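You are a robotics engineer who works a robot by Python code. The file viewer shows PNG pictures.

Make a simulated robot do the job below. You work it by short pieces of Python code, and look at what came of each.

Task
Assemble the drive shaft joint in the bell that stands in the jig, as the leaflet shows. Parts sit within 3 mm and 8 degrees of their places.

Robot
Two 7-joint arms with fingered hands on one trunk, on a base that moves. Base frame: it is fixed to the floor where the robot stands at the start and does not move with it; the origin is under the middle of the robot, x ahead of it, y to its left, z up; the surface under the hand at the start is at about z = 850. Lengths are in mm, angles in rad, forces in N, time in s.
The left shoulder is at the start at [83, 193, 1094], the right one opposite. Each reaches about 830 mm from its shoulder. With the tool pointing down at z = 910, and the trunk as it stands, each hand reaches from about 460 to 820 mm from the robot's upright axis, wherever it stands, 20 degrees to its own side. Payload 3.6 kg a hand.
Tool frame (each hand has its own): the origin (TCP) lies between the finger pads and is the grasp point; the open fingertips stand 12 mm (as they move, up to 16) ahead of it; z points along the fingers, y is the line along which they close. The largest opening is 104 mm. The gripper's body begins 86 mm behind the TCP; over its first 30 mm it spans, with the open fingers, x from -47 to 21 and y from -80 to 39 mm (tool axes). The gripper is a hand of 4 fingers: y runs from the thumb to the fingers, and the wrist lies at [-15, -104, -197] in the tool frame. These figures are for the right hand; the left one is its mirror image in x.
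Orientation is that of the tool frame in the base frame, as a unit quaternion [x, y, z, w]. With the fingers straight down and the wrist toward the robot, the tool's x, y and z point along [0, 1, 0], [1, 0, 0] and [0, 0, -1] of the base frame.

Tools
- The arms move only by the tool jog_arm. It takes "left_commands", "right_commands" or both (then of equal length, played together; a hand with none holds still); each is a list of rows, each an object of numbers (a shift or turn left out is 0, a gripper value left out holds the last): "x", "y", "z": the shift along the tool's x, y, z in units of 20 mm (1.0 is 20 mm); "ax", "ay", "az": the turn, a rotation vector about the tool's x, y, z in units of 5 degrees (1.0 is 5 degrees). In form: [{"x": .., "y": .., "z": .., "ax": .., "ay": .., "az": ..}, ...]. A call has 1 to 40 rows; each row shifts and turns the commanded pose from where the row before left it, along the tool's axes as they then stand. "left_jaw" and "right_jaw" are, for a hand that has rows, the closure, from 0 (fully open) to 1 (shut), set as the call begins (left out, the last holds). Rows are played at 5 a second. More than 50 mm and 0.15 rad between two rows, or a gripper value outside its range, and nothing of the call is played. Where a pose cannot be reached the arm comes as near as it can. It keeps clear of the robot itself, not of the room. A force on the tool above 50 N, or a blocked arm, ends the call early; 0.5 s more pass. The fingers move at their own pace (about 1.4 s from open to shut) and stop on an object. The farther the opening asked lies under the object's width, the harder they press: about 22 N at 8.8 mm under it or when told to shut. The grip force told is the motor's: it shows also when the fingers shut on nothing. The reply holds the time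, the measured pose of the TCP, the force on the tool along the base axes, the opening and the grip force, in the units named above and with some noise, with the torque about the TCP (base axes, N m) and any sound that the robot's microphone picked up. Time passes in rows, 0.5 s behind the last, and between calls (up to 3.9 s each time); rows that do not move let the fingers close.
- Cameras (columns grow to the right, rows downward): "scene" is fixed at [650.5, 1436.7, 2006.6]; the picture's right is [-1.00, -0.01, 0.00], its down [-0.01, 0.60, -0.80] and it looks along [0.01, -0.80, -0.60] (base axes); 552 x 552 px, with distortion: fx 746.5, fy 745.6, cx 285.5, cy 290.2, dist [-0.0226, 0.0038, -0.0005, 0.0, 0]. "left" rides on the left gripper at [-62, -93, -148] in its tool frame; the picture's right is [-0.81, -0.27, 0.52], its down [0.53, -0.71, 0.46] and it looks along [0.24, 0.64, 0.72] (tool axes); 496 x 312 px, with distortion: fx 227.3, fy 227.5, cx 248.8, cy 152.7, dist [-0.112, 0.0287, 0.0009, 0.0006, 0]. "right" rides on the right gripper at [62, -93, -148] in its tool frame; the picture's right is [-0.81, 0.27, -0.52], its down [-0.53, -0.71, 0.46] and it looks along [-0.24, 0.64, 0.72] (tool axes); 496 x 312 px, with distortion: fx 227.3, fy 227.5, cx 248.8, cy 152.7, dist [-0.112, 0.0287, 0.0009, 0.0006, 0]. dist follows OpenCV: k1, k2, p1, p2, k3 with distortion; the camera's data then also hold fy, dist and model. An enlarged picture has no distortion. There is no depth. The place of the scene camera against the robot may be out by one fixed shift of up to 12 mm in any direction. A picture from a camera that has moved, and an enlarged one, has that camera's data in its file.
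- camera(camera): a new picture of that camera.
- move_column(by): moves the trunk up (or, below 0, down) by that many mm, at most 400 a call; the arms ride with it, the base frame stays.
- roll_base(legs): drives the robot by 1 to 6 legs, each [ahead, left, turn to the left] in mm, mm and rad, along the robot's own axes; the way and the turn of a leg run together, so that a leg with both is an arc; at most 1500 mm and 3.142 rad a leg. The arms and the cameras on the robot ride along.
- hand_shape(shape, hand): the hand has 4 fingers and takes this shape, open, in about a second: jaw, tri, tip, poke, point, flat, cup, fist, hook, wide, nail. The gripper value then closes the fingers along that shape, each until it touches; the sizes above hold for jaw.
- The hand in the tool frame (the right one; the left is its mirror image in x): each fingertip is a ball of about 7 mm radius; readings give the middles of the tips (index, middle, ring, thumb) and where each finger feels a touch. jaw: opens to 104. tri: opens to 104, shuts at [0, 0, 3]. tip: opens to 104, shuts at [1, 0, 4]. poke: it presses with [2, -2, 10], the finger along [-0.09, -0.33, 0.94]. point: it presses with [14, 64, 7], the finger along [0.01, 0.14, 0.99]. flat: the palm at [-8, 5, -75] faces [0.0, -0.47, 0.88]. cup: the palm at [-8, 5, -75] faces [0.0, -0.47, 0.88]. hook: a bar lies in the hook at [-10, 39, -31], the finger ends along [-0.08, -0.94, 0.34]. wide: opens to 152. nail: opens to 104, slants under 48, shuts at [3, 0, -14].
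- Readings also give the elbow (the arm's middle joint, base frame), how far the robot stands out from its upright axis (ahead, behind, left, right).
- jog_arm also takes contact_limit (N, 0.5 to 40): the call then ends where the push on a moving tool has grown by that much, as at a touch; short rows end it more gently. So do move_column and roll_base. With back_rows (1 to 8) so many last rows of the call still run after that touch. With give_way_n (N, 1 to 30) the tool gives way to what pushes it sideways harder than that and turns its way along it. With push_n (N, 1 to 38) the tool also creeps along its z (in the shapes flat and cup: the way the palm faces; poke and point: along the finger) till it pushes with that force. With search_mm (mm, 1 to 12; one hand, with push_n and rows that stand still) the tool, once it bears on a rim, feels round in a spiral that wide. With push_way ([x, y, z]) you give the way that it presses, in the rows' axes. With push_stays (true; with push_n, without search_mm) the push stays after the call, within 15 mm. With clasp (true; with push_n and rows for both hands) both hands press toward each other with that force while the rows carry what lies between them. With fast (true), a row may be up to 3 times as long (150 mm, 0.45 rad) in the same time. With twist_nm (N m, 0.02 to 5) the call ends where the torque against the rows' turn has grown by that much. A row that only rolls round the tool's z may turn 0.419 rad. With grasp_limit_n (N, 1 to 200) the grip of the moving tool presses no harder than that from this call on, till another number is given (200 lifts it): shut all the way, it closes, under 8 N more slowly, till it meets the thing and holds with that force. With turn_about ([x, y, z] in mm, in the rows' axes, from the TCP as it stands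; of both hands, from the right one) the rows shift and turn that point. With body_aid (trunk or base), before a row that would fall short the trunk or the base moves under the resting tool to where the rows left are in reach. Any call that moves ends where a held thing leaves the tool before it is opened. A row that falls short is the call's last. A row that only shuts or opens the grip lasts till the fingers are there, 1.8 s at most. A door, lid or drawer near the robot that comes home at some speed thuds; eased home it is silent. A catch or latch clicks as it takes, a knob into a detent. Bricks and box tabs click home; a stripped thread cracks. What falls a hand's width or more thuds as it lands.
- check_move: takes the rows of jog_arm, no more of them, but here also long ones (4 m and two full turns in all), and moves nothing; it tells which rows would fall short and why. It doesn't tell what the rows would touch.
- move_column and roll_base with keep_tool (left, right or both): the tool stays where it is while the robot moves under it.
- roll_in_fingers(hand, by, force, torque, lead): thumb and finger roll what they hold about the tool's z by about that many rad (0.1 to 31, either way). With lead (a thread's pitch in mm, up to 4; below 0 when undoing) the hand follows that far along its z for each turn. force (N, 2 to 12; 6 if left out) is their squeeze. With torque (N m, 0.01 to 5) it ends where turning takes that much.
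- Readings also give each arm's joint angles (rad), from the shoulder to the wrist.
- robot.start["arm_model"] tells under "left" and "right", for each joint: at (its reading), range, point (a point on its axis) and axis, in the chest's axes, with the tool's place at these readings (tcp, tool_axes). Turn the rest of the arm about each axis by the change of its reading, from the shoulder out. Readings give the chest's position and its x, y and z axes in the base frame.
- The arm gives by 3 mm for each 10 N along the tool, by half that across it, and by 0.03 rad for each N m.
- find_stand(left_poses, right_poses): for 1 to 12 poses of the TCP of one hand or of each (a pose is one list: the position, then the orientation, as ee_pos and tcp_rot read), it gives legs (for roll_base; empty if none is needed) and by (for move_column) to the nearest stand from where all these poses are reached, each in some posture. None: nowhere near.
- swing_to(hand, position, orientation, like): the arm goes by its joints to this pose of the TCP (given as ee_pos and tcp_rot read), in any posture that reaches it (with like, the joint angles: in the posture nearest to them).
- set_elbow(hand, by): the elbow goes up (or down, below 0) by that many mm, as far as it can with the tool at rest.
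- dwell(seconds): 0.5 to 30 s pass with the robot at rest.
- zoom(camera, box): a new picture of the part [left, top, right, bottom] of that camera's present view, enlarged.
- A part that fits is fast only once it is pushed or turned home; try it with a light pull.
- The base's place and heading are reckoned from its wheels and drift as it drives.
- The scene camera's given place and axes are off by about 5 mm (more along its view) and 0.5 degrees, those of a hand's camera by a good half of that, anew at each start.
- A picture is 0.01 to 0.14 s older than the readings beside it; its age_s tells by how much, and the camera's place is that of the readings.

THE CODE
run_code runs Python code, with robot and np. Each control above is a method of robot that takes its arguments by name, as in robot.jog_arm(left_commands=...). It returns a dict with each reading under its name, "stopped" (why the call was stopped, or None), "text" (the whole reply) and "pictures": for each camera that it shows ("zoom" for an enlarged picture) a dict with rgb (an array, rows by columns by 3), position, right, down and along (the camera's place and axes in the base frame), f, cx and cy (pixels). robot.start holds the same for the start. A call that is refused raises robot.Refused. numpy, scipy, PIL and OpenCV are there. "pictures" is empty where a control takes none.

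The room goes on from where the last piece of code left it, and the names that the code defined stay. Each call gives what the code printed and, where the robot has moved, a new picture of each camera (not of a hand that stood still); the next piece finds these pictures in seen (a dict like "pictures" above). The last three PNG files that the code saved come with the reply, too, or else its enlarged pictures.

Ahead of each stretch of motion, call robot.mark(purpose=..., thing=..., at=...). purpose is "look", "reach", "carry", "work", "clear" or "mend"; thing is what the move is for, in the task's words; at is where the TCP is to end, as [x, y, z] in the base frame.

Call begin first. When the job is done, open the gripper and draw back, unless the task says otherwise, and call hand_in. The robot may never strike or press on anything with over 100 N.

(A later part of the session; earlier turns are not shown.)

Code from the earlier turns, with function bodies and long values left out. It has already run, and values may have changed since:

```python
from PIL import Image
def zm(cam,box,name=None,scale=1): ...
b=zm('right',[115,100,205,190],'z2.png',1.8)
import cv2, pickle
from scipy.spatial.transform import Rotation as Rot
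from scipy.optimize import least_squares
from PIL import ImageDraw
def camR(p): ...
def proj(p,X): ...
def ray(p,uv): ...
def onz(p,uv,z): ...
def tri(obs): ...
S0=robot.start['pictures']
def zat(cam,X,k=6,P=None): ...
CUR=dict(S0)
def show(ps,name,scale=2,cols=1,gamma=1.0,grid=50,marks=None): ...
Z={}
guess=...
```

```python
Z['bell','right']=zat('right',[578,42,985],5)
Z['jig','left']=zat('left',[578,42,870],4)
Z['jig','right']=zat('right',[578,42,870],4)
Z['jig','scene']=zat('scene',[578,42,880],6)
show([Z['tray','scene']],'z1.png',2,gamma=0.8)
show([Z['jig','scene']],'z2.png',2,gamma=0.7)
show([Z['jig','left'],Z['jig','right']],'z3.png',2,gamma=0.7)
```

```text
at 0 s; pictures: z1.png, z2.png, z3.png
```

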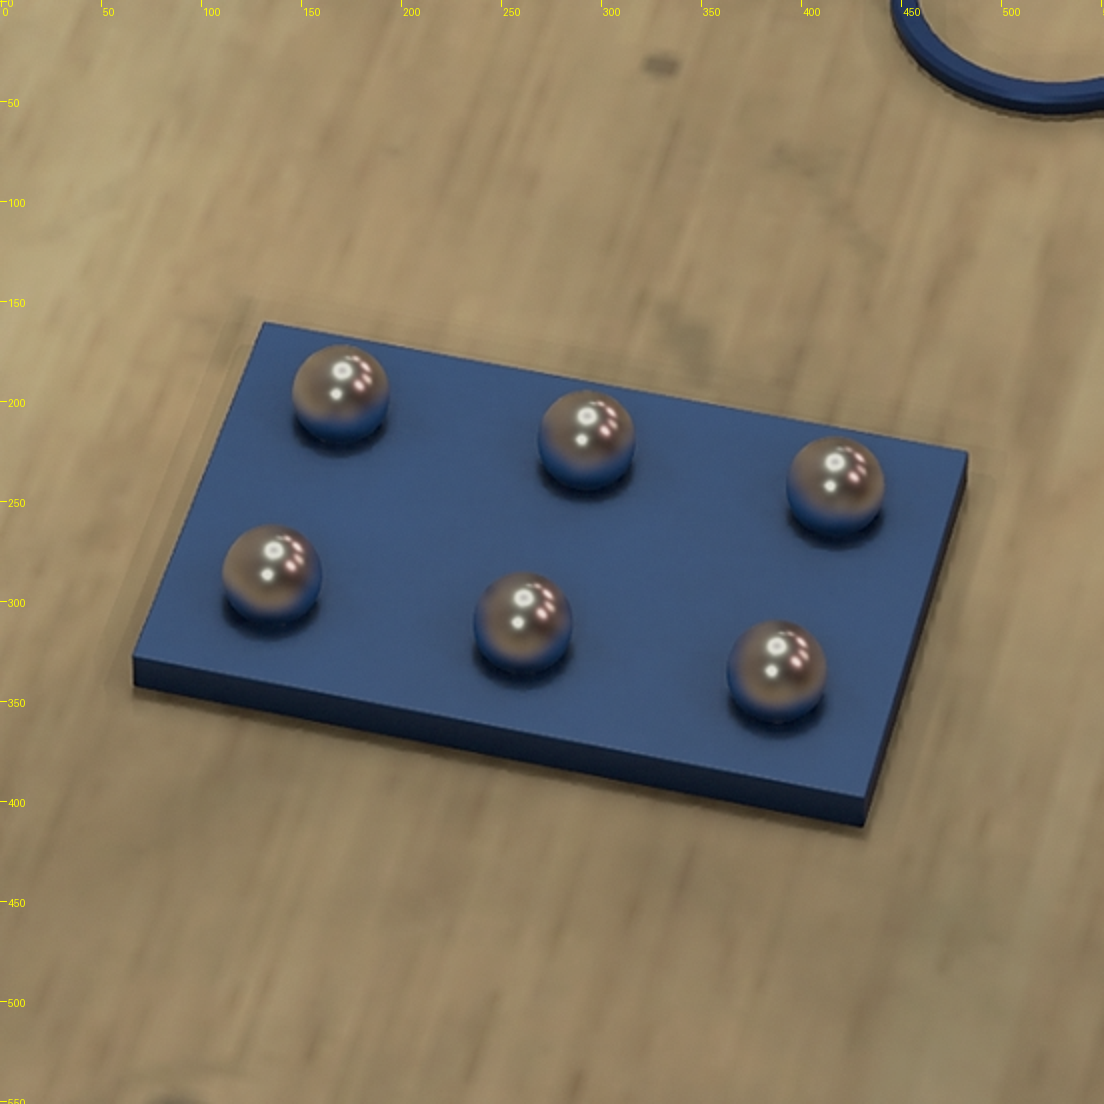

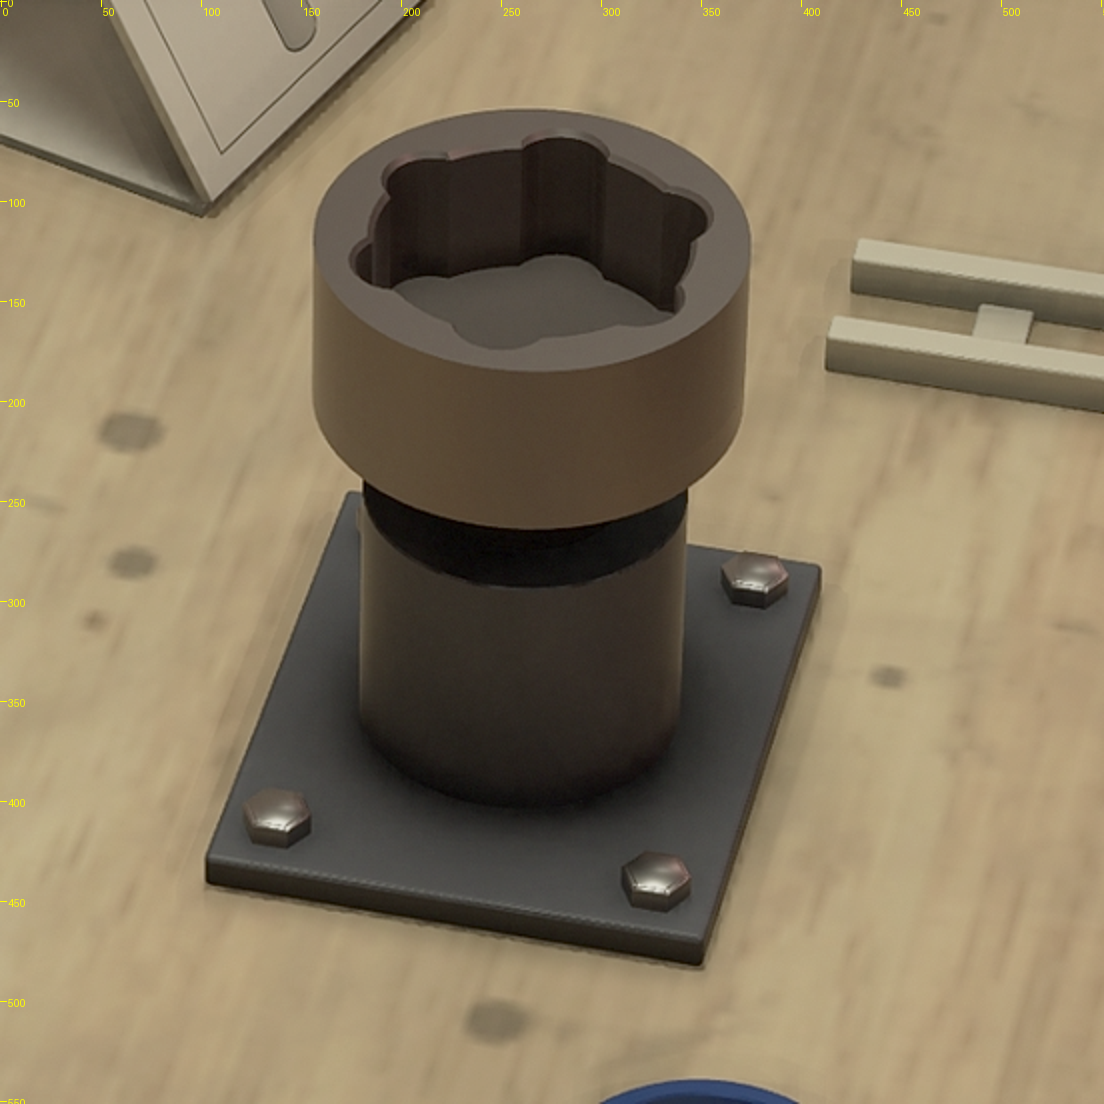

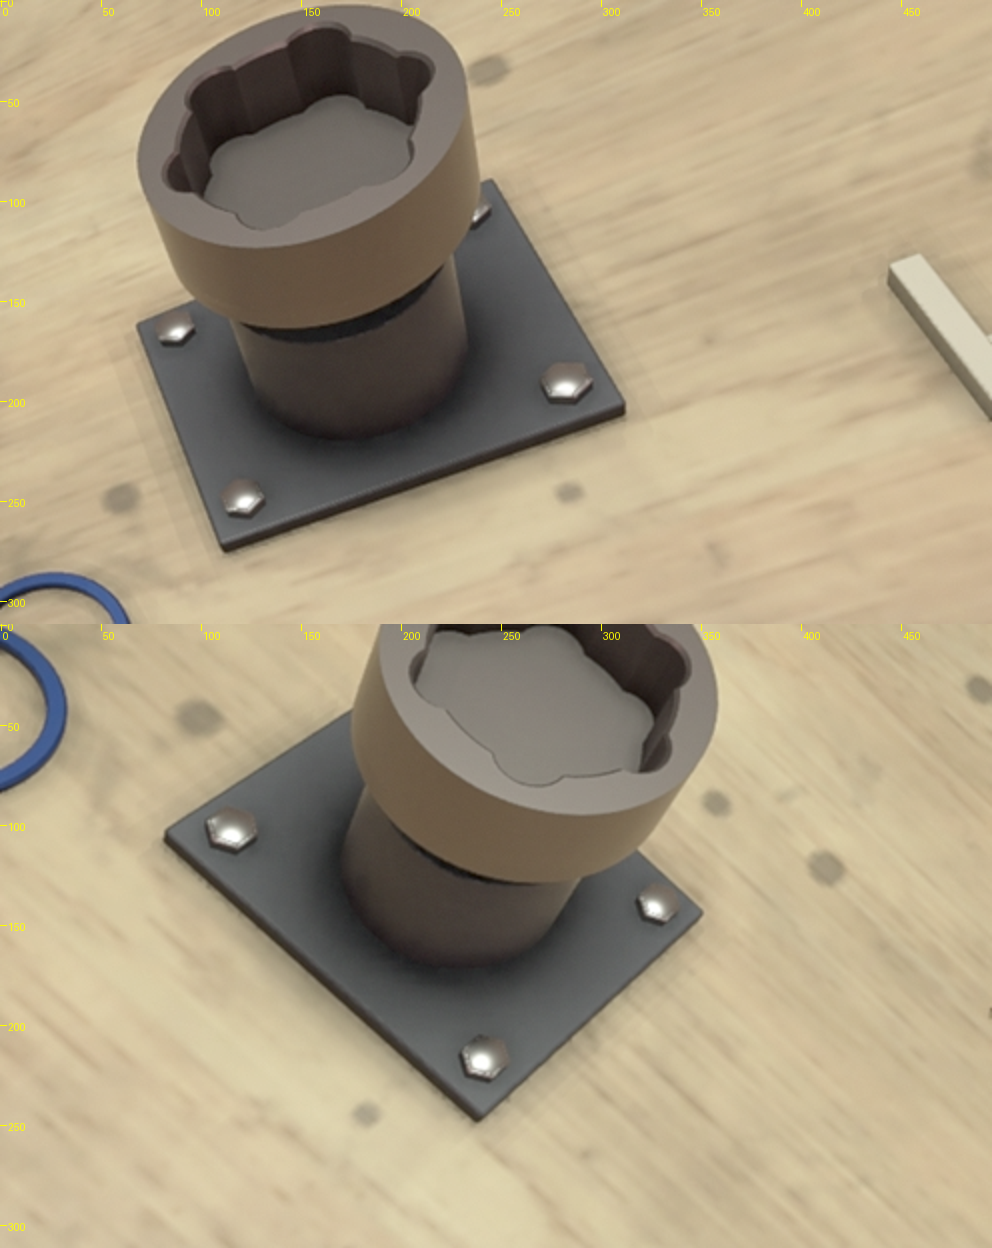

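```python
show([Z['cage','scene']],'z1.png',2,gamma=0.8)
show([Z['cage','left'],Z['cage','right']],'z2.png',2,gamma=0.8)
show([Z['boot','left'],Z['boot','right']],'z3.png',2,gamma=0.6)
```

```text
at 0 s; pictures: z1.png, z2.png, z3.png
```

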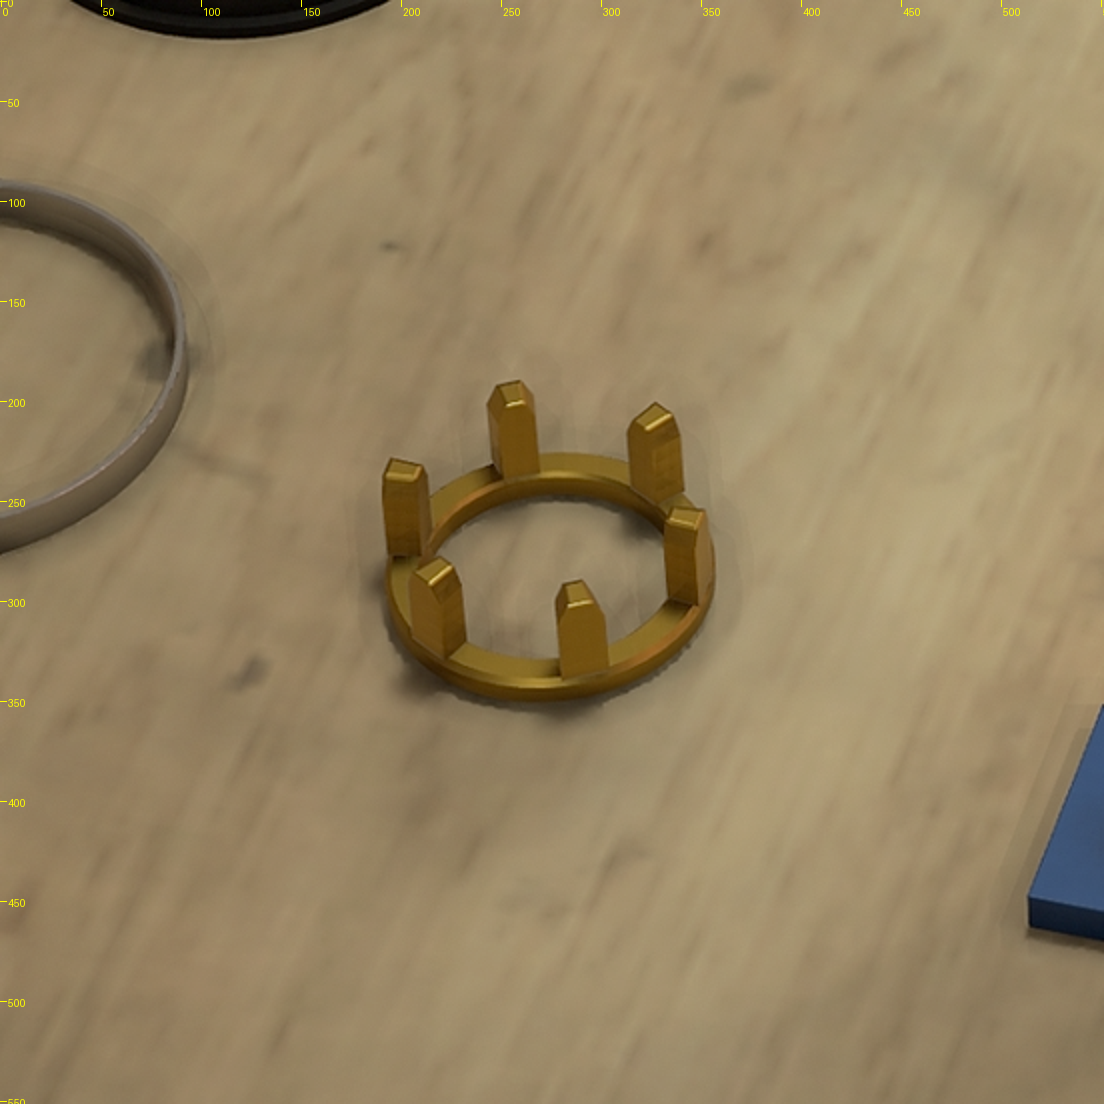

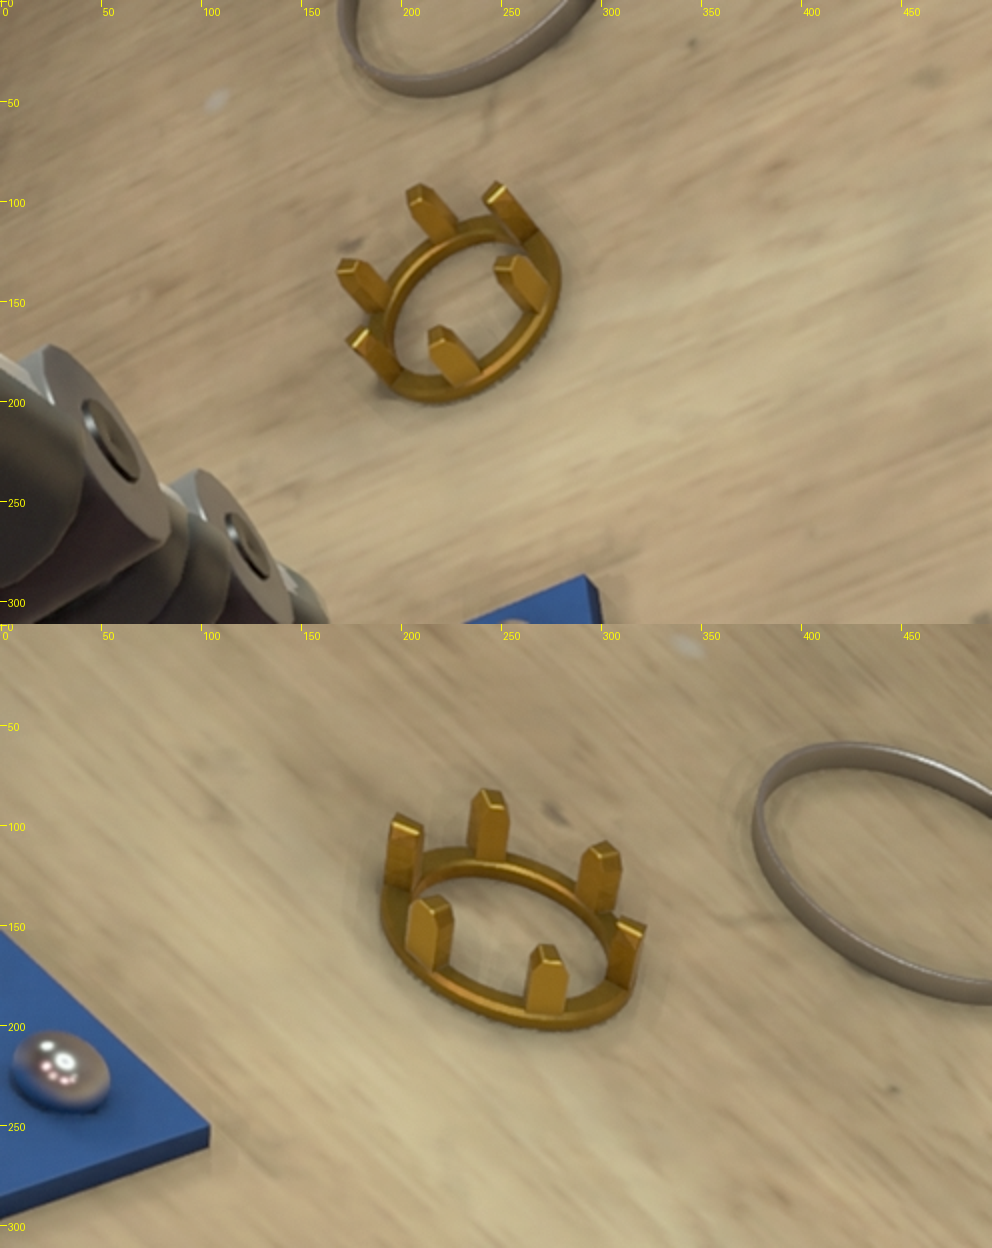

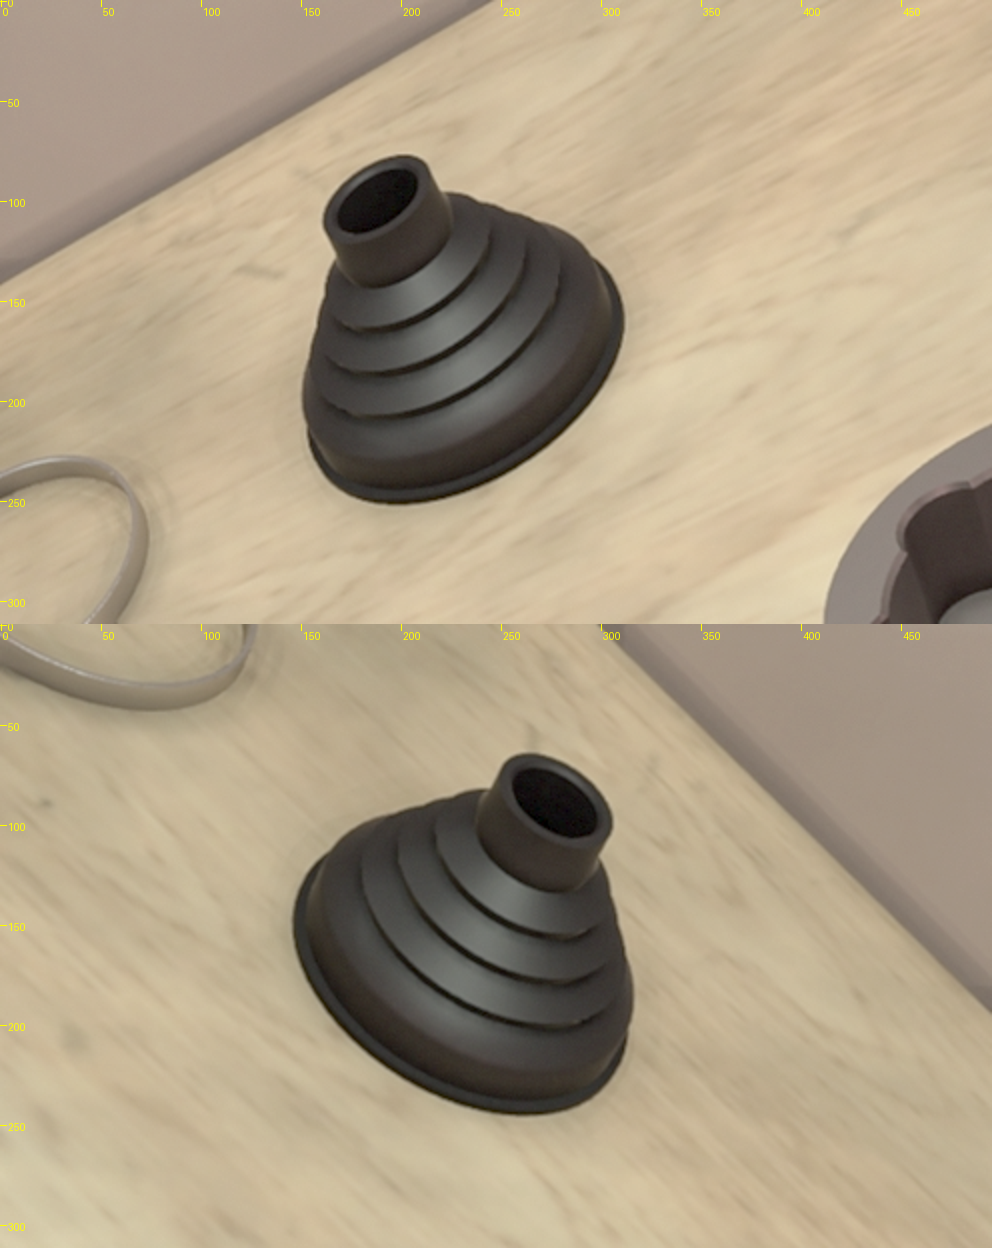

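```python
def D(x,y,row=0,s=2,H=312): return np.array([x/s-.5,(y-row*H*s)/s-.5])
def tag(p,cam,view): p['cam']=cam; p['view']=view; return p
for (n,cam),p in Z.items(): tag(p,cam,cam+'0')
for cam in S0: tag(S0[cam],cam,cam+'0')
OBS=[]
def add(name,p,uv,s=1.0): OBS.append((name,p,np.array(uv,float),s))
for n,uv in dict(A=(264,323),B=(967,452),C=(864,797),Dd=(134,656),b1=(341,394),b2=(586,440),b3=(835,486),b4=(272,574),b5=(523,622),b6=(777,671)).items(): add(n,Z['tray','scene'],D(*uv))
for n,uv in dict(A=(576,4),B=(645,475),C=(319,582),b1=(503,87),b2=(522,243),b3=(544,414),b4=(344,150),b5=(356,306),b6=(370,474)).items(): add(n,Z['tray','left'],D(*uv))
for n,uv in dict(Dd=(659,704),A=(927,955),B=(338,1155),b4=(635,764),b5=(424,817),b6=(184,877),b1=(786,903),b2=(586,964),b3=(359,1035)).items(): add(n,Z['tray','right'],D(*uv,1))
for n,uv in dict(J1=(277,811),J2=(656,874),J3=(755,573),K1=(496,1021),K2=(888,677),K3=(130,432),K4=(132,563)).items(): add(n,Z['jig','scene'],D(*uv))
for n,uv in dict(J1=(174,328),J2=(241,495),J3=(567,380),K1=(121,498),K2=(569,492),K3=(488,69)).items(): add(n,Z['jig','left'],D(*uv))
for n,uv in dict(J2=(231,828),J3=(485,1056),K1=(199,717),K2=(367,1114),K3=(826,868),K4=(716,803)).items(): add(n,Z['jig','right'],D(*uv,1))
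names=sorted(set(o[0] for o in OBS))
for n in names:
    print(n,*tri([(p,uv) for m,p,uv,s in OBS if m==n]))
print(onz(Z['cage','scene'],[D(*u) for u in [(512,392),(656,416),(686,514),(574,590),(437,571),(404,468)]],873))
print(onz(Z['cage','left'],[D(*u) for u in [(495,190),(417,192),(348,267),(358,340),(438,333),(506,264)]],873))
print(onz(Z['cage','right'],[D(*u,1) for u in [(487,796),(604,849),(631,926),(546,951),(433,903),(405,823)]],873))
for i in range(3):
    r=robot.camera(camera='left'); print(r.keys() if i==0 else '', r['pictures']['left']['position'], r['pictures']['left']['along'], r.get('left_ee_pos'))
```

```text
A [700.98 293.28 861.9 ] [3.61 4.03 2.59]
B [577.14 324.12 862.69] [4.78 3.98 2.83]
C [596.42 405.95 864.26] [4.13 4.13]
Dd [720.2  372.42 859.23] [2.42 2.42]
J1 [634.82 110.35 872.37] [2.36 2.36]
J2 [563.41 124.49 869.35] [3.9  4.71 3.27]
J3 [540.07  33.16 870.33] [3.72 4.41 3.24]
K1 [594.6  153.57 857.09] [3.89 4.27 3.03]
K2 [514.18  51.17 858.39] [4.18 4.77 3.46]
K3 [665.53 -26.8  857.88] [2.73 4.54 3.39]
K4 [663.58  13.54 854.56] [1.39 1.39]
b1 [686.75 316.63 867.87] [3.75 3.75 2.58]
b2 [643.67 327.5  868.16] [4.04 3.89 2.52]
b3 [600.33 338.21 868.25] [4.21 3.91 2.48]
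b4 [697.76 359.78 867.68] [3.82 3.82 2.46]
b5 [654.48 370.7  867.93] [4.03 3.84 2.52]
b6 [611.28 381.55 868.08] [4.33 3.88 2.45]
[[816.4  265.39 873.  ]
 [789.79 271.22 873.  ]
 [782.56 296.08 873.  ]
 [801.02 315.29 873.  ]
 [825.73 310.94 873.  ]
 [834.11 285.17 873.  ]]
[[828.96 269.63 873.  ]
 [847.03 288.89 873.  ]
 [838.05 315.24 873.  ]
 [811.12 320.91 873.  ]
 [795.35 300.29 873.  ]
 [802.29 276.02 873.  ]]
[[830.26 312.78 873.  ]
 [838.86 286.15 873.  ]
 [820.53 266.77 873.  ]
 [795.6  273.73 873.  ]
 [787.49 298.04 873.  ]
 [805.25 317.56 873.  ]]
dict_keys(['stopped', 'text', 'taken', 'pictures']) [ 275.   197.1 1347.5] [ 0.64  0.24 -0.73] None
 [ 275.   197.1 1347.5] [ 0.64  0.24 -0.73] None
 [ 275.   197.1 1347.5] [ 0.64  0.24 -0.73] None
at 0 s; pictures: none, as the robot has not moved
```

```python
CORR={'scene':np.zeros(6),'left':np.zeros(6),'right':np.zeros(6)}
VCORR={}
def fixed(p,C=None,V=None):
    C=CORR if C is None else C; V=VCORR if V is None else V
    c=C[p['cam']]+V.get(p['view'],np.zeros(6))
    R=camR(p)
    R2=Rot.from_rotvec(c[3:]*1e-3).as_matrix().T@R
    q=dict(p); q['position']=p['position']+c[:3]@R; q['right'],q['down'],q['along']=R2
    return q
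PTS={}
GROUPS={'table':['K1','K2','K3','K4'],'balls':['b1','b2','b3','b4','b5','b6'],'tray':['A','B','C','Dd'],'bolts':['J1','J2','J3']}
PRI=[]  # (name, axis, value, sigma)
def BA(verbose=True,vs=(0.4,0.7)):
    global CORR,VCORR
    names=sorted(set(o[0] for o in OBS)); views=sorted(set(o[1]['view'] for o in OBS if o[1]['cam']!='scene'))
    for n in names:
        if n not in PTS:
            ob=[(fixed(p),uv) for m,p,uv,s in OBS if m==n]
            PTS[n]=tri(ob)[0] if len(set(p['view'] for p,uv in ob))>1 else onz(*ob[0],855)[0]
    ni={n:i for i,n in enumerate(names)}
    byp={}
    for n,p,uv,s in OBS: byp.setdefault(id(p),(p,[],[],[])); e=byp[id(p)]; e[1].append(ni[n]); e[2].append(uv); e[3].append(s)
    cams=['scene','left','right']; gs=list(GROUPS)
    x0=np.r_[np.concatenate([CORR[c] for c in cams]),np.concatenate([VCORR.get(v,np.zeros(6)) for v in views]),[np.mean([PTS[n][2] for n in GROUPS[g] if n in ni]) for g in gs],np.concatenate([PTS[n] for n in names])]
    def un(x):
        C={c:x[6*i:6*i+6] for i,c in enumerate(cams)}; V={v:x[18+6*i:24+6*i] for i,v in enumerate(views)}
        k=18+6*len(views); return C,V,x[k:k+len(gs)],x[k+len(gs):].reshape(-1,3)
    def f(x):
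        C,V,G,P=un(x); r=[]
        for p,idx,uv,s in byp.values():
            r.append(((proj(fixed(p,C,V),P[idx])-np.array(uv))/np.array(s)[:,None]).ravel())
        r.append(C['scene']/[8,8,10,7,7,7]); 
        for c in cams[1:]: r.append(C[c]/[2,2,2.5,4,4,4])
        for v in views: r.append(V[v]/([vs[0]]*3+[vs[1]]*3))
        for i,g in enumerate(gs): r.append(np.array([(P[ni[n],2]-G[i])/0.1 for n in GROUPS[g] if n in ni]))
        for n,a,val,s in PRI: r.append([(P[ni[n],a]-val)/s])
        return np.concatenate(r)
    s=least_squares(f,x0,loss='soft_l1',f_scale=2.0,x_scale='jac')
    C,V,G,P=un(s.x); CORR.update(C); VCORR.update(V)
    for n in names: PTS[n]=P[ni[n]]
    if verbose:
        print('cost',s.cost,'n',len(s.fun)); print(C); print(V); print(dict(zip(gs,G)))
        cov=np.linalg.pinv(s.jac.T@s.jac); sd=np.sqrt(np.diag(cov)); print('sd cams',sd[:18],'sd last pt',sd[-3:])
        for n,p,uv,sg in OBS:
            e=proj(fixed(p),PTS[n])[0]-uv
            if np.linalg.norm(e)>2.5*sg: print('  out',n,p['view'],e)
    return s
cs=dict(P1=(512,392),P2=(656,416),P3=(686,514),P4=(574,590),P5=(437,571),P6=(404,468))
cl=dict(P1=(495,190),P6=(417,192),P5=(348,267),P4=(358,340),P3=(438,333),P2=(506,264))
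cr=dict(P5=(487,796),P6=(604,849),P1=(631,926),P2=(546,951),P3=(433,903),P4=(405,823))
for n in cs:
    add(n,Z['cage','scene'],D(*cs[n])); add(n,Z['cage','left'],D(*cl[n])); add(n,Z['cage','right'],D(*cr[n],1))
GROUPS['prongs']=list(cs)
BA()
for n in PTS: print(n,PTS[n])
```

```text
cost 14.52333036000405 n 183
{'scene': array([-3.15, 11.31,  1.29,  4.  , -4.25,  6.04]), 'left': array([ 1.53, -0.01, -1.6 , -2.22,  0.42,  1.8 ]), 'right': array([-0.39, -1.5 , -0.17,  1.82,  3.31, -0.78])}
{'left0': array([ 0.06, -0.  , -0.04, -0.07,  0.01,  0.05]), 'right0': array([-0.02, -0.06, -0.  ,  0.05,  0.09, -0.02])}
{'table': np.float64(847.5309665077657), 'balls': np.float64(860.6552039792512), 'tray': np.float64(854.6531492611327), 'bolts': np.float64(859.5041995463515), 'prongs': np.float64(871.0894441662451)}
sd cams [5.18 5.47 9.19 2.6  2.9  2.61 1.81 1.66 1.89 2.83 2.85 2.58 1.74 1.77 1.92 2.73 3.1  2.51] sd last pt [2.85 2.67 4.04]
A [709.34 295.06 854.64]
B [584.28 326.4  854.65]
C [604.31 407.58 854.66]
Dd [729.56 376.05 854.66]
J1 [644.34 105.25 859.51]
J2 [570.92 123.51 859.51]
J3 [547.5   30.15 859.5 ]
K1 [602.43 153.08 847.54]
K2 [521.13  48.59 847.53]
K3 [674.78 -30.96 847.53]
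K4 [673.79  12.74 847.53]
P1 [827.2  268.75 871.08]
P2 [800.76 275.16 871.11]
P3 [793.44 299.83 871.09]
P4 [811.42 319.64 871.09]
P5 [836.5  314.62 871.1 ]
P6 [845.08 288.19 871.08]
b1 [694.93 318.74 860.65]
b2 [651.46 329.84 860.65]
b3 [607.66 340.76 860.65]
b4 [705.92 362.41 860.66]
b5 [662.27 373.51 860.66]
b6 [618.63 384.6  860.66]
at 0 s; pictures: none, as the robot has not moved
```

```python
from scipy.ndimage import map_coordinates, gaussian_filter
def circ(c,r,n=72,a0=0,a1=360):
    a=np.radians(np.linspace(a0,a1,n,endpoint=(a1-a0)<360)); return np.c_[c[0]+r*np.cos(a),c[1]+r*np.sin(a),np.full(len(a),c[2])]
def rect(p,c,z,half=50,res=0.2):
    n=int(2*half/res); g=(np.arange(n)+.5)*res-half
    X,Y=np.meshgrid(-g,-g,indexing='ij')   # up = +x, left = +y
    P=np.c_[c[0]+X.ravel(),c[1]+Y.ravel(),np.full(X.size,z)]
    uv=proj(fixed(p),P).astype(np.float32)
    return cv2.remap(p['rgb'],uv[:,0].reshape(n,n),uv[:,1].reshape(n,n),cv2.INTER_CUBIC)
def fitcirc_pts(obs,x0,fix={}):
    # obs: list of (pic, Nx2 px); params cx,cy,z,r
    def f(x):
        r=[]
        for p,uv in obs:
            P=onz(fixed(p),uv,x[2]); r.append(np.hypot(P[:,0]-x[0],P[:,1]-x[1])-x[3])
        for k,v in fix.items(): r.append([(x[k]-v)*100])
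        return np.concatenate(r)
    s=least_squares(f,x0,loss='soft_l1',f_scale=0.3); return s.x,np.std(s.fun)
def edges(p,P3,w=4,sign=0,sig=0.8,minm=2.0,closed=False):
    q=fixed(p); uv=proj(q,P3); t=np.gradient(uv,axis=0); nrm=np.c_[t[:,1],-t[:,0]]; nrm/=np.linalg.norm(nrm,axis=1)[:,None]+1e-9
    im=gaussian_filter(p['rgb'].astype(float),(sig,sig,0)); H,W=im.shape[:2]
    s=np.arange(-w,w+.01,.25); out=[]
    for u,n_ in zip(uv,nrm):
        pts=u+s[:,None]*n_
        if pts.min()<1 or pts[:,0].max()>W-2 or pts[:,1].max()>H-2: continue
        pr=np.array([map_coordinates(im[...,k],[pts[:,1],pts[:,0]],order=1) for k in range(3)])
        g=np.linalg.norm(gaussian_filter(np.gradient(pr,axis=1),(0,2)),axis=0)*4
        i=np.argmax(g)
        if 0<i<len(s)-1 and g[i]>minm: out.append(pts[i])
    return np.array(out).reshape(-1,2)
def fitcirc(ps,x0,arcs=None,ws=(6,3,2),fix={}):
    x=np.array(x0,float)
    for w in ws:
        obs=[]
        for i,p in enumerate(ps):
            a=(0,360) if arcs is None or arcs[i] is None else arcs[i]
            if a in('near','far'):
                d=fixed(p)['position']-x[:3]; m=np.degrees(np.arctan2(d[1],d[0]))+(180 if a=='far' else 0); a=(m-80,m+80)
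            e=edges(p,circ(x[:3],x[3],90,*a),w)
            if len(e): obs.append((p,e))
        x,sd=fitcirc_pts(obs,x,fix)
    return x,sd,obs
bs,bl,br=Z['bell','scene'],Z['bell','left'],Z['jig','right']
tag(Z['bell','right'],'right','right0'); br=Z['bell','right']
x,sd=fitcirc_pts([(bs,[D(338,515),D(555,387),D(774,520),D(555,650)]),(bl,[D(46,340),D(360,111),D(220,475),D(541,230)]),(Z['jig','right'],[D(717,705,1),D(570,815,1),D(382,640,1)])],[590,45,970,41])
print(x,sd)
BELL,sd,obs=fitcirc([bs,bl,br],x); print('bell',BELL,sd)
show([rect(p,BELL,BELL[2]) for p in (bs,bl,br)],'z1.png',1,cols=3,gamma=.6)
show([Z['race','scene']],'z2.png',2,gamma=.7)
show([Z['plug','scene']],'z3.png',2,gamma=.7)
```

```text
[596.42  67.38 971.78  41.88] 0.3444050337311259
bell [596.54  67.52 971.93  42.  ] 0.3154458508884892
at 0 s; pictures: z1.png, z2.png, z3.png
```

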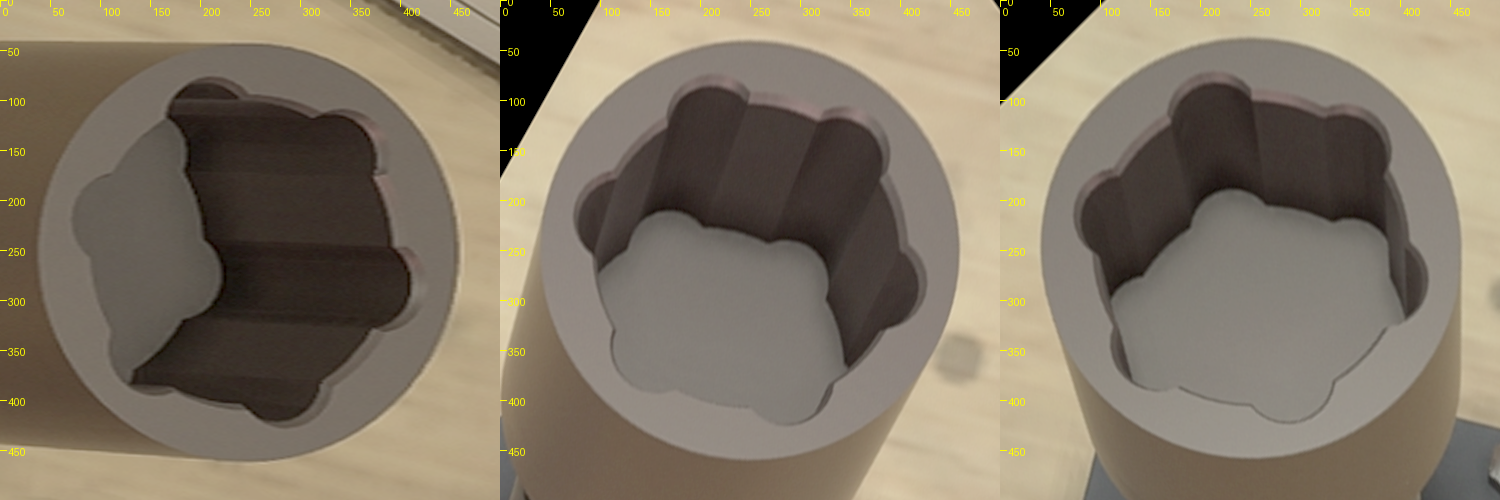

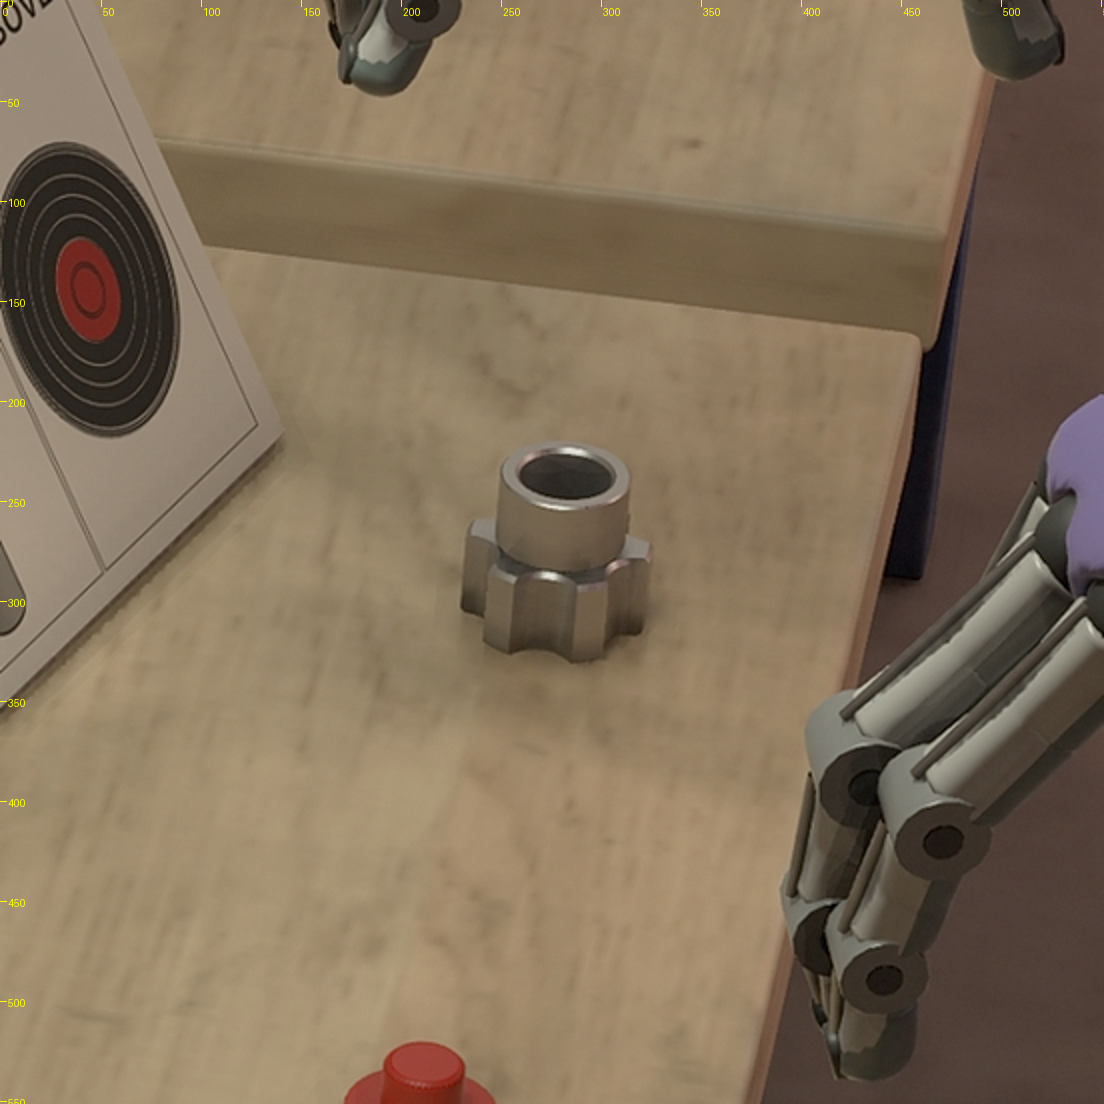

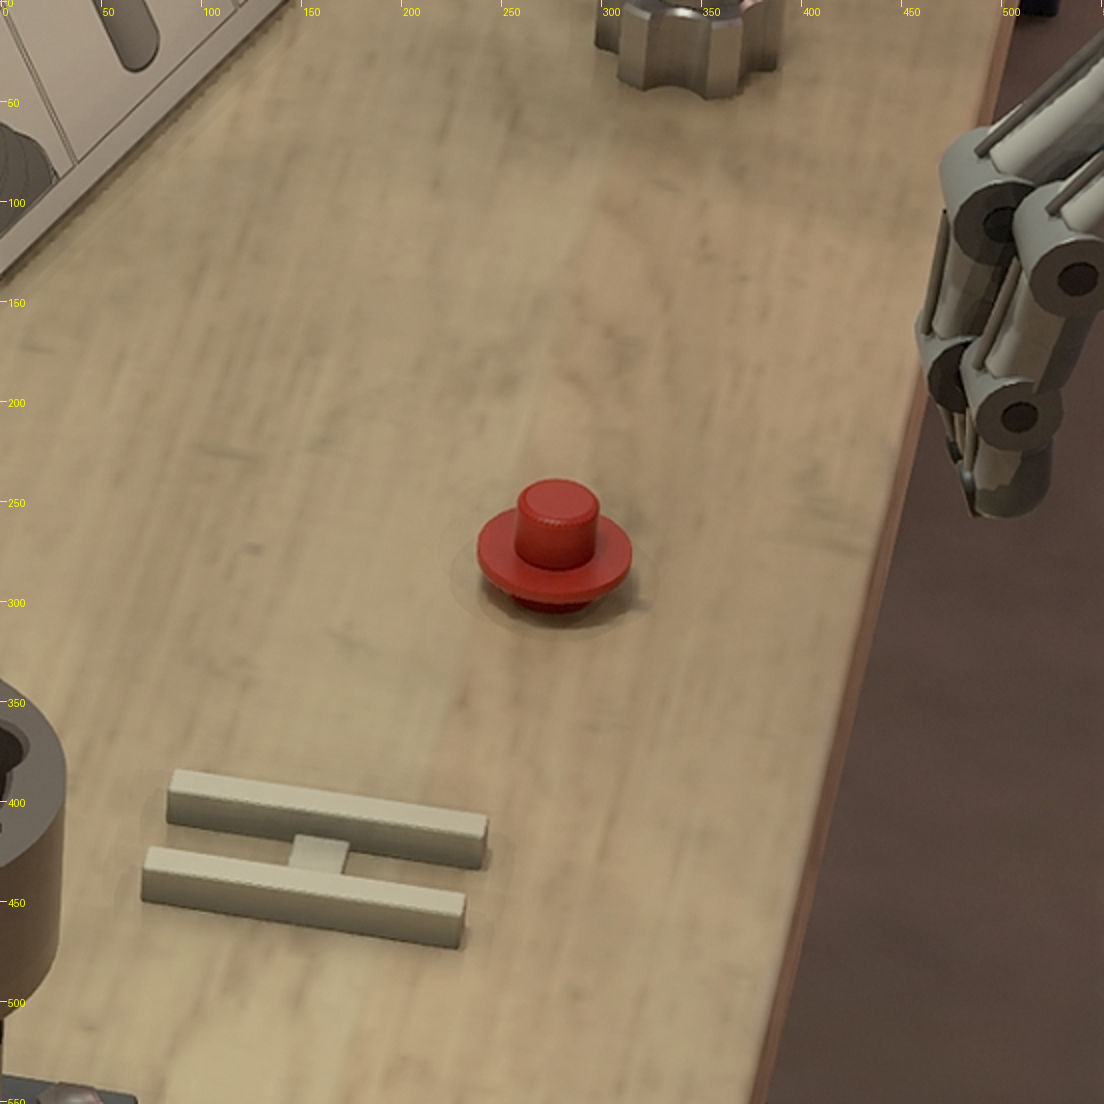

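```python
CIRC={}   # name -> dict(x=[cx,cy,z,r], obs=[(pic,pts)])
def BA(verbose=True,vs=(0.4,0.7)):
    global CORR,VCORR
    names=sorted(set(o[0] for o in OBS)); views=sorted(set([o[1]['view'] for o in OBS if o[1]['cam']!='scene']+[p['view'] for c in CIRC.values() for p,e in c['obs'] if p['cam']!='scene']))
    for n in names:
        if n not in PTS:
            ob=[(fixed(p),uv) for m,p,uv,s in OBS if m==n]
            PTS[n]=tri(ob)[0] if len(set(p['view'] for p,uv in ob))>1 else onz(*ob[0],850)[0]
    ni={n:i for i,n in enumerate(names)}
    byp={}
    for n,p,uv,s in OBS: byp.setdefault(id(p),(p,[],[],[])); e=byp[id(p)]; e[1].append(ni[n]); e[2].append(uv); e[3].append(s)
    cams=['scene','left','right']; gs=list(GROUPS); cn=list(CIRC)
    x0=np.r_[np.concatenate([CORR[c] for c in cams]),np.concatenate([VCORR.get(v,np.zeros(6)) for v in views]),[np.mean([PTS[n][2] for n in GROUPS[g] if n in ni]) for g in gs],np.concatenate([CIRC[c]['x'] for c in cn]),np.concatenate([PTS[n] for n in names])]
    def un(x):
        C={c:x[6*i:6*i+6] for i,c in enumerate(cams)}; V={v:x[18+6*i:24+6*i] for i,v in enumerate(views)}
        k=18+6*len(views); k2=k+len(gs); k3=k2+4*len(cn); return C,V,x[k:k2],x[k2:k3].reshape(-1,4),x[k3:].reshape(-1,3)
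    def f(x):
        C,V,G,Q,P=un(x); r=[]
        for p,idx,uv,s in byp.values():
            r.append(((proj(fixed(p,C,V),P[idx])-np.array(uv))/np.array(s)[:,None]).ravel())
        for q,c in zip(Q,cn):
            for p,e in CIRC[c]['obs']:
                W=onz(fixed(p,C,V),e,q[2]); r.append((np.hypot(W[:,0]-q[0],W[:,1]-q[1])-q[3])/0.3*np.sqrt(10/max(len(e),10)))
        r.append(C['scene']/[8,8,10,7,7,7]); 
        for c in cams[1:]: r.append(C[c]/[2,2,2.5,4,4,4])
        for v in views: r.append(V[v]/([vs[0]]*3+[vs[1]]*3))
        for i,g in enumerate(gs): r.append(np.array([(P[ni[n],2]-G[i])/0.1 for n in GROUPS[g] if n in ni]))
        for n,a,val,s in PRI: r.append([(P[ni[n],a]-val)/s])
        return np.concatenate(r)
    s=least_squares(f,x0,loss='soft_l1',f_scale=2.0,x_scale='jac')
    C,V,G,Q,P=un(s.x); CORR.update(C); VCORR.update(V)
    for n in names: PTS[n]=P[ni[n]]
    for q,c in zip(Q,cn): CIRC[c]['x']=q
    if verbose:
        print('cost',s.cost,'n',len(s.fun)); print(C); print(V); print({g:round(float(v),2) for g,v in zip(gs,G)}); print(dict(zip(cn,Q)))
        cov=np.linalg.pinv(s.jac.T@s.jac); sd=np.sqrt(np.diag(cov)); print('sd cams',sd[:18],'sd circ',un(sd)[3][0])
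        for n,p,uv,sg in OBS:
            e=proj(fixed(p),PTS[n])[0]-uv
            if np.linalg.norm(e)>2.5*sg: print('  out',n,p['view'],e)
    return s
ob=[(p,edges(p,circ(BELL[:3],BELL[3],90),4)) for p in (bs,bl,br)]
CIRC['bell']=dict(x=BELL,obs=ob)
PRI.append(('K1',2,850,3))
BA(); BELL=CIRC['bell']['x']
def bellprof(c,z,Ri,Rp,rg,th,n=20):
    out=[]
    # cusp angle
    ca=np.degrees(np.arccos((Ri**2+Rp**2-rg**2)/(2*Ri*Rp)))
    cb=180-np.degrees(np.arccos((Rp**2+rg**2-Ri**2)/(2*Rp*rg)))
    for k in range(6):
        t=th+60*k
        out.append(circ([c[0],c[1],z],Ri,n,t+ca+2,t+60-ca-2))
        out.append(circ([c[0]+Rp*np.cos(np.radians(t)),c[1]+Rp*np.sin(np.radians(t)),z],rg,n,t-cb+8,t+cb-8))
    return out
def rectmark(P,c,half=50,res=0.2):
    P=np.atleast_2d(P); return np.c_[(c[1]+half-P[:,1])/res-.5,(c[0]+half-P[:,0])/res-.5]
pr=np.vstack(bellprof(BELL,BELL[2],31.5,26,9.5,14))
show([rect(p,BELL,BELL[2]) for p in (bs,bl,br)],'z1.png',1.3,cols=3,gamma=.6,marks=[[rectmark(pr,BELL)]]*3)
show([rect(p,BELL,BELL[2]-29) for p in (bs,bl,br)],'z2.png',1.3,cols=3,gamma=.6,marks=[[rectmark(np.vstack(bellprof(BELL,BELL[2],30.5,26,8.5,14)),BELL)]]*3)
```

```text
cost 19.265842204193405 n 445
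{'scene': array([-4.14,  7.22,  1.32,  2.61, -4.01,  5.01]), 'left': array([ 1.57, -0.45, -1.92, -0.78, -0.52,  0.62]), 'right': array([-0.97, -1.38, -0.25,  4.07,  5.29, -0.14])}
{'left0': array([ 0.06, -0.02, -0.05, -0.02, -0.02,  0.02]), 'right0': array([-0.04, -0.05, -0.01,  0.11,  0.14, -0.  ])}
{'table': 849.67, 'balls': 862.61, 'tray': 856.63, 'bolts': 861.64, 'prongs': 873.1}
{'bell': array([596.71,  67.41, 973.92,  41.94])}
sd cams [4.64 3.65 7.19 1.91 2.59 2.14 1.65 1.52 1.78 2.22 2.43 2.33 1.65 1.6  1.77 2.25 2.58 2.31] sd circ [2.21 1.97 1.96 0.2 ]
at 0 s; pictures: z1.png, z2.png
```

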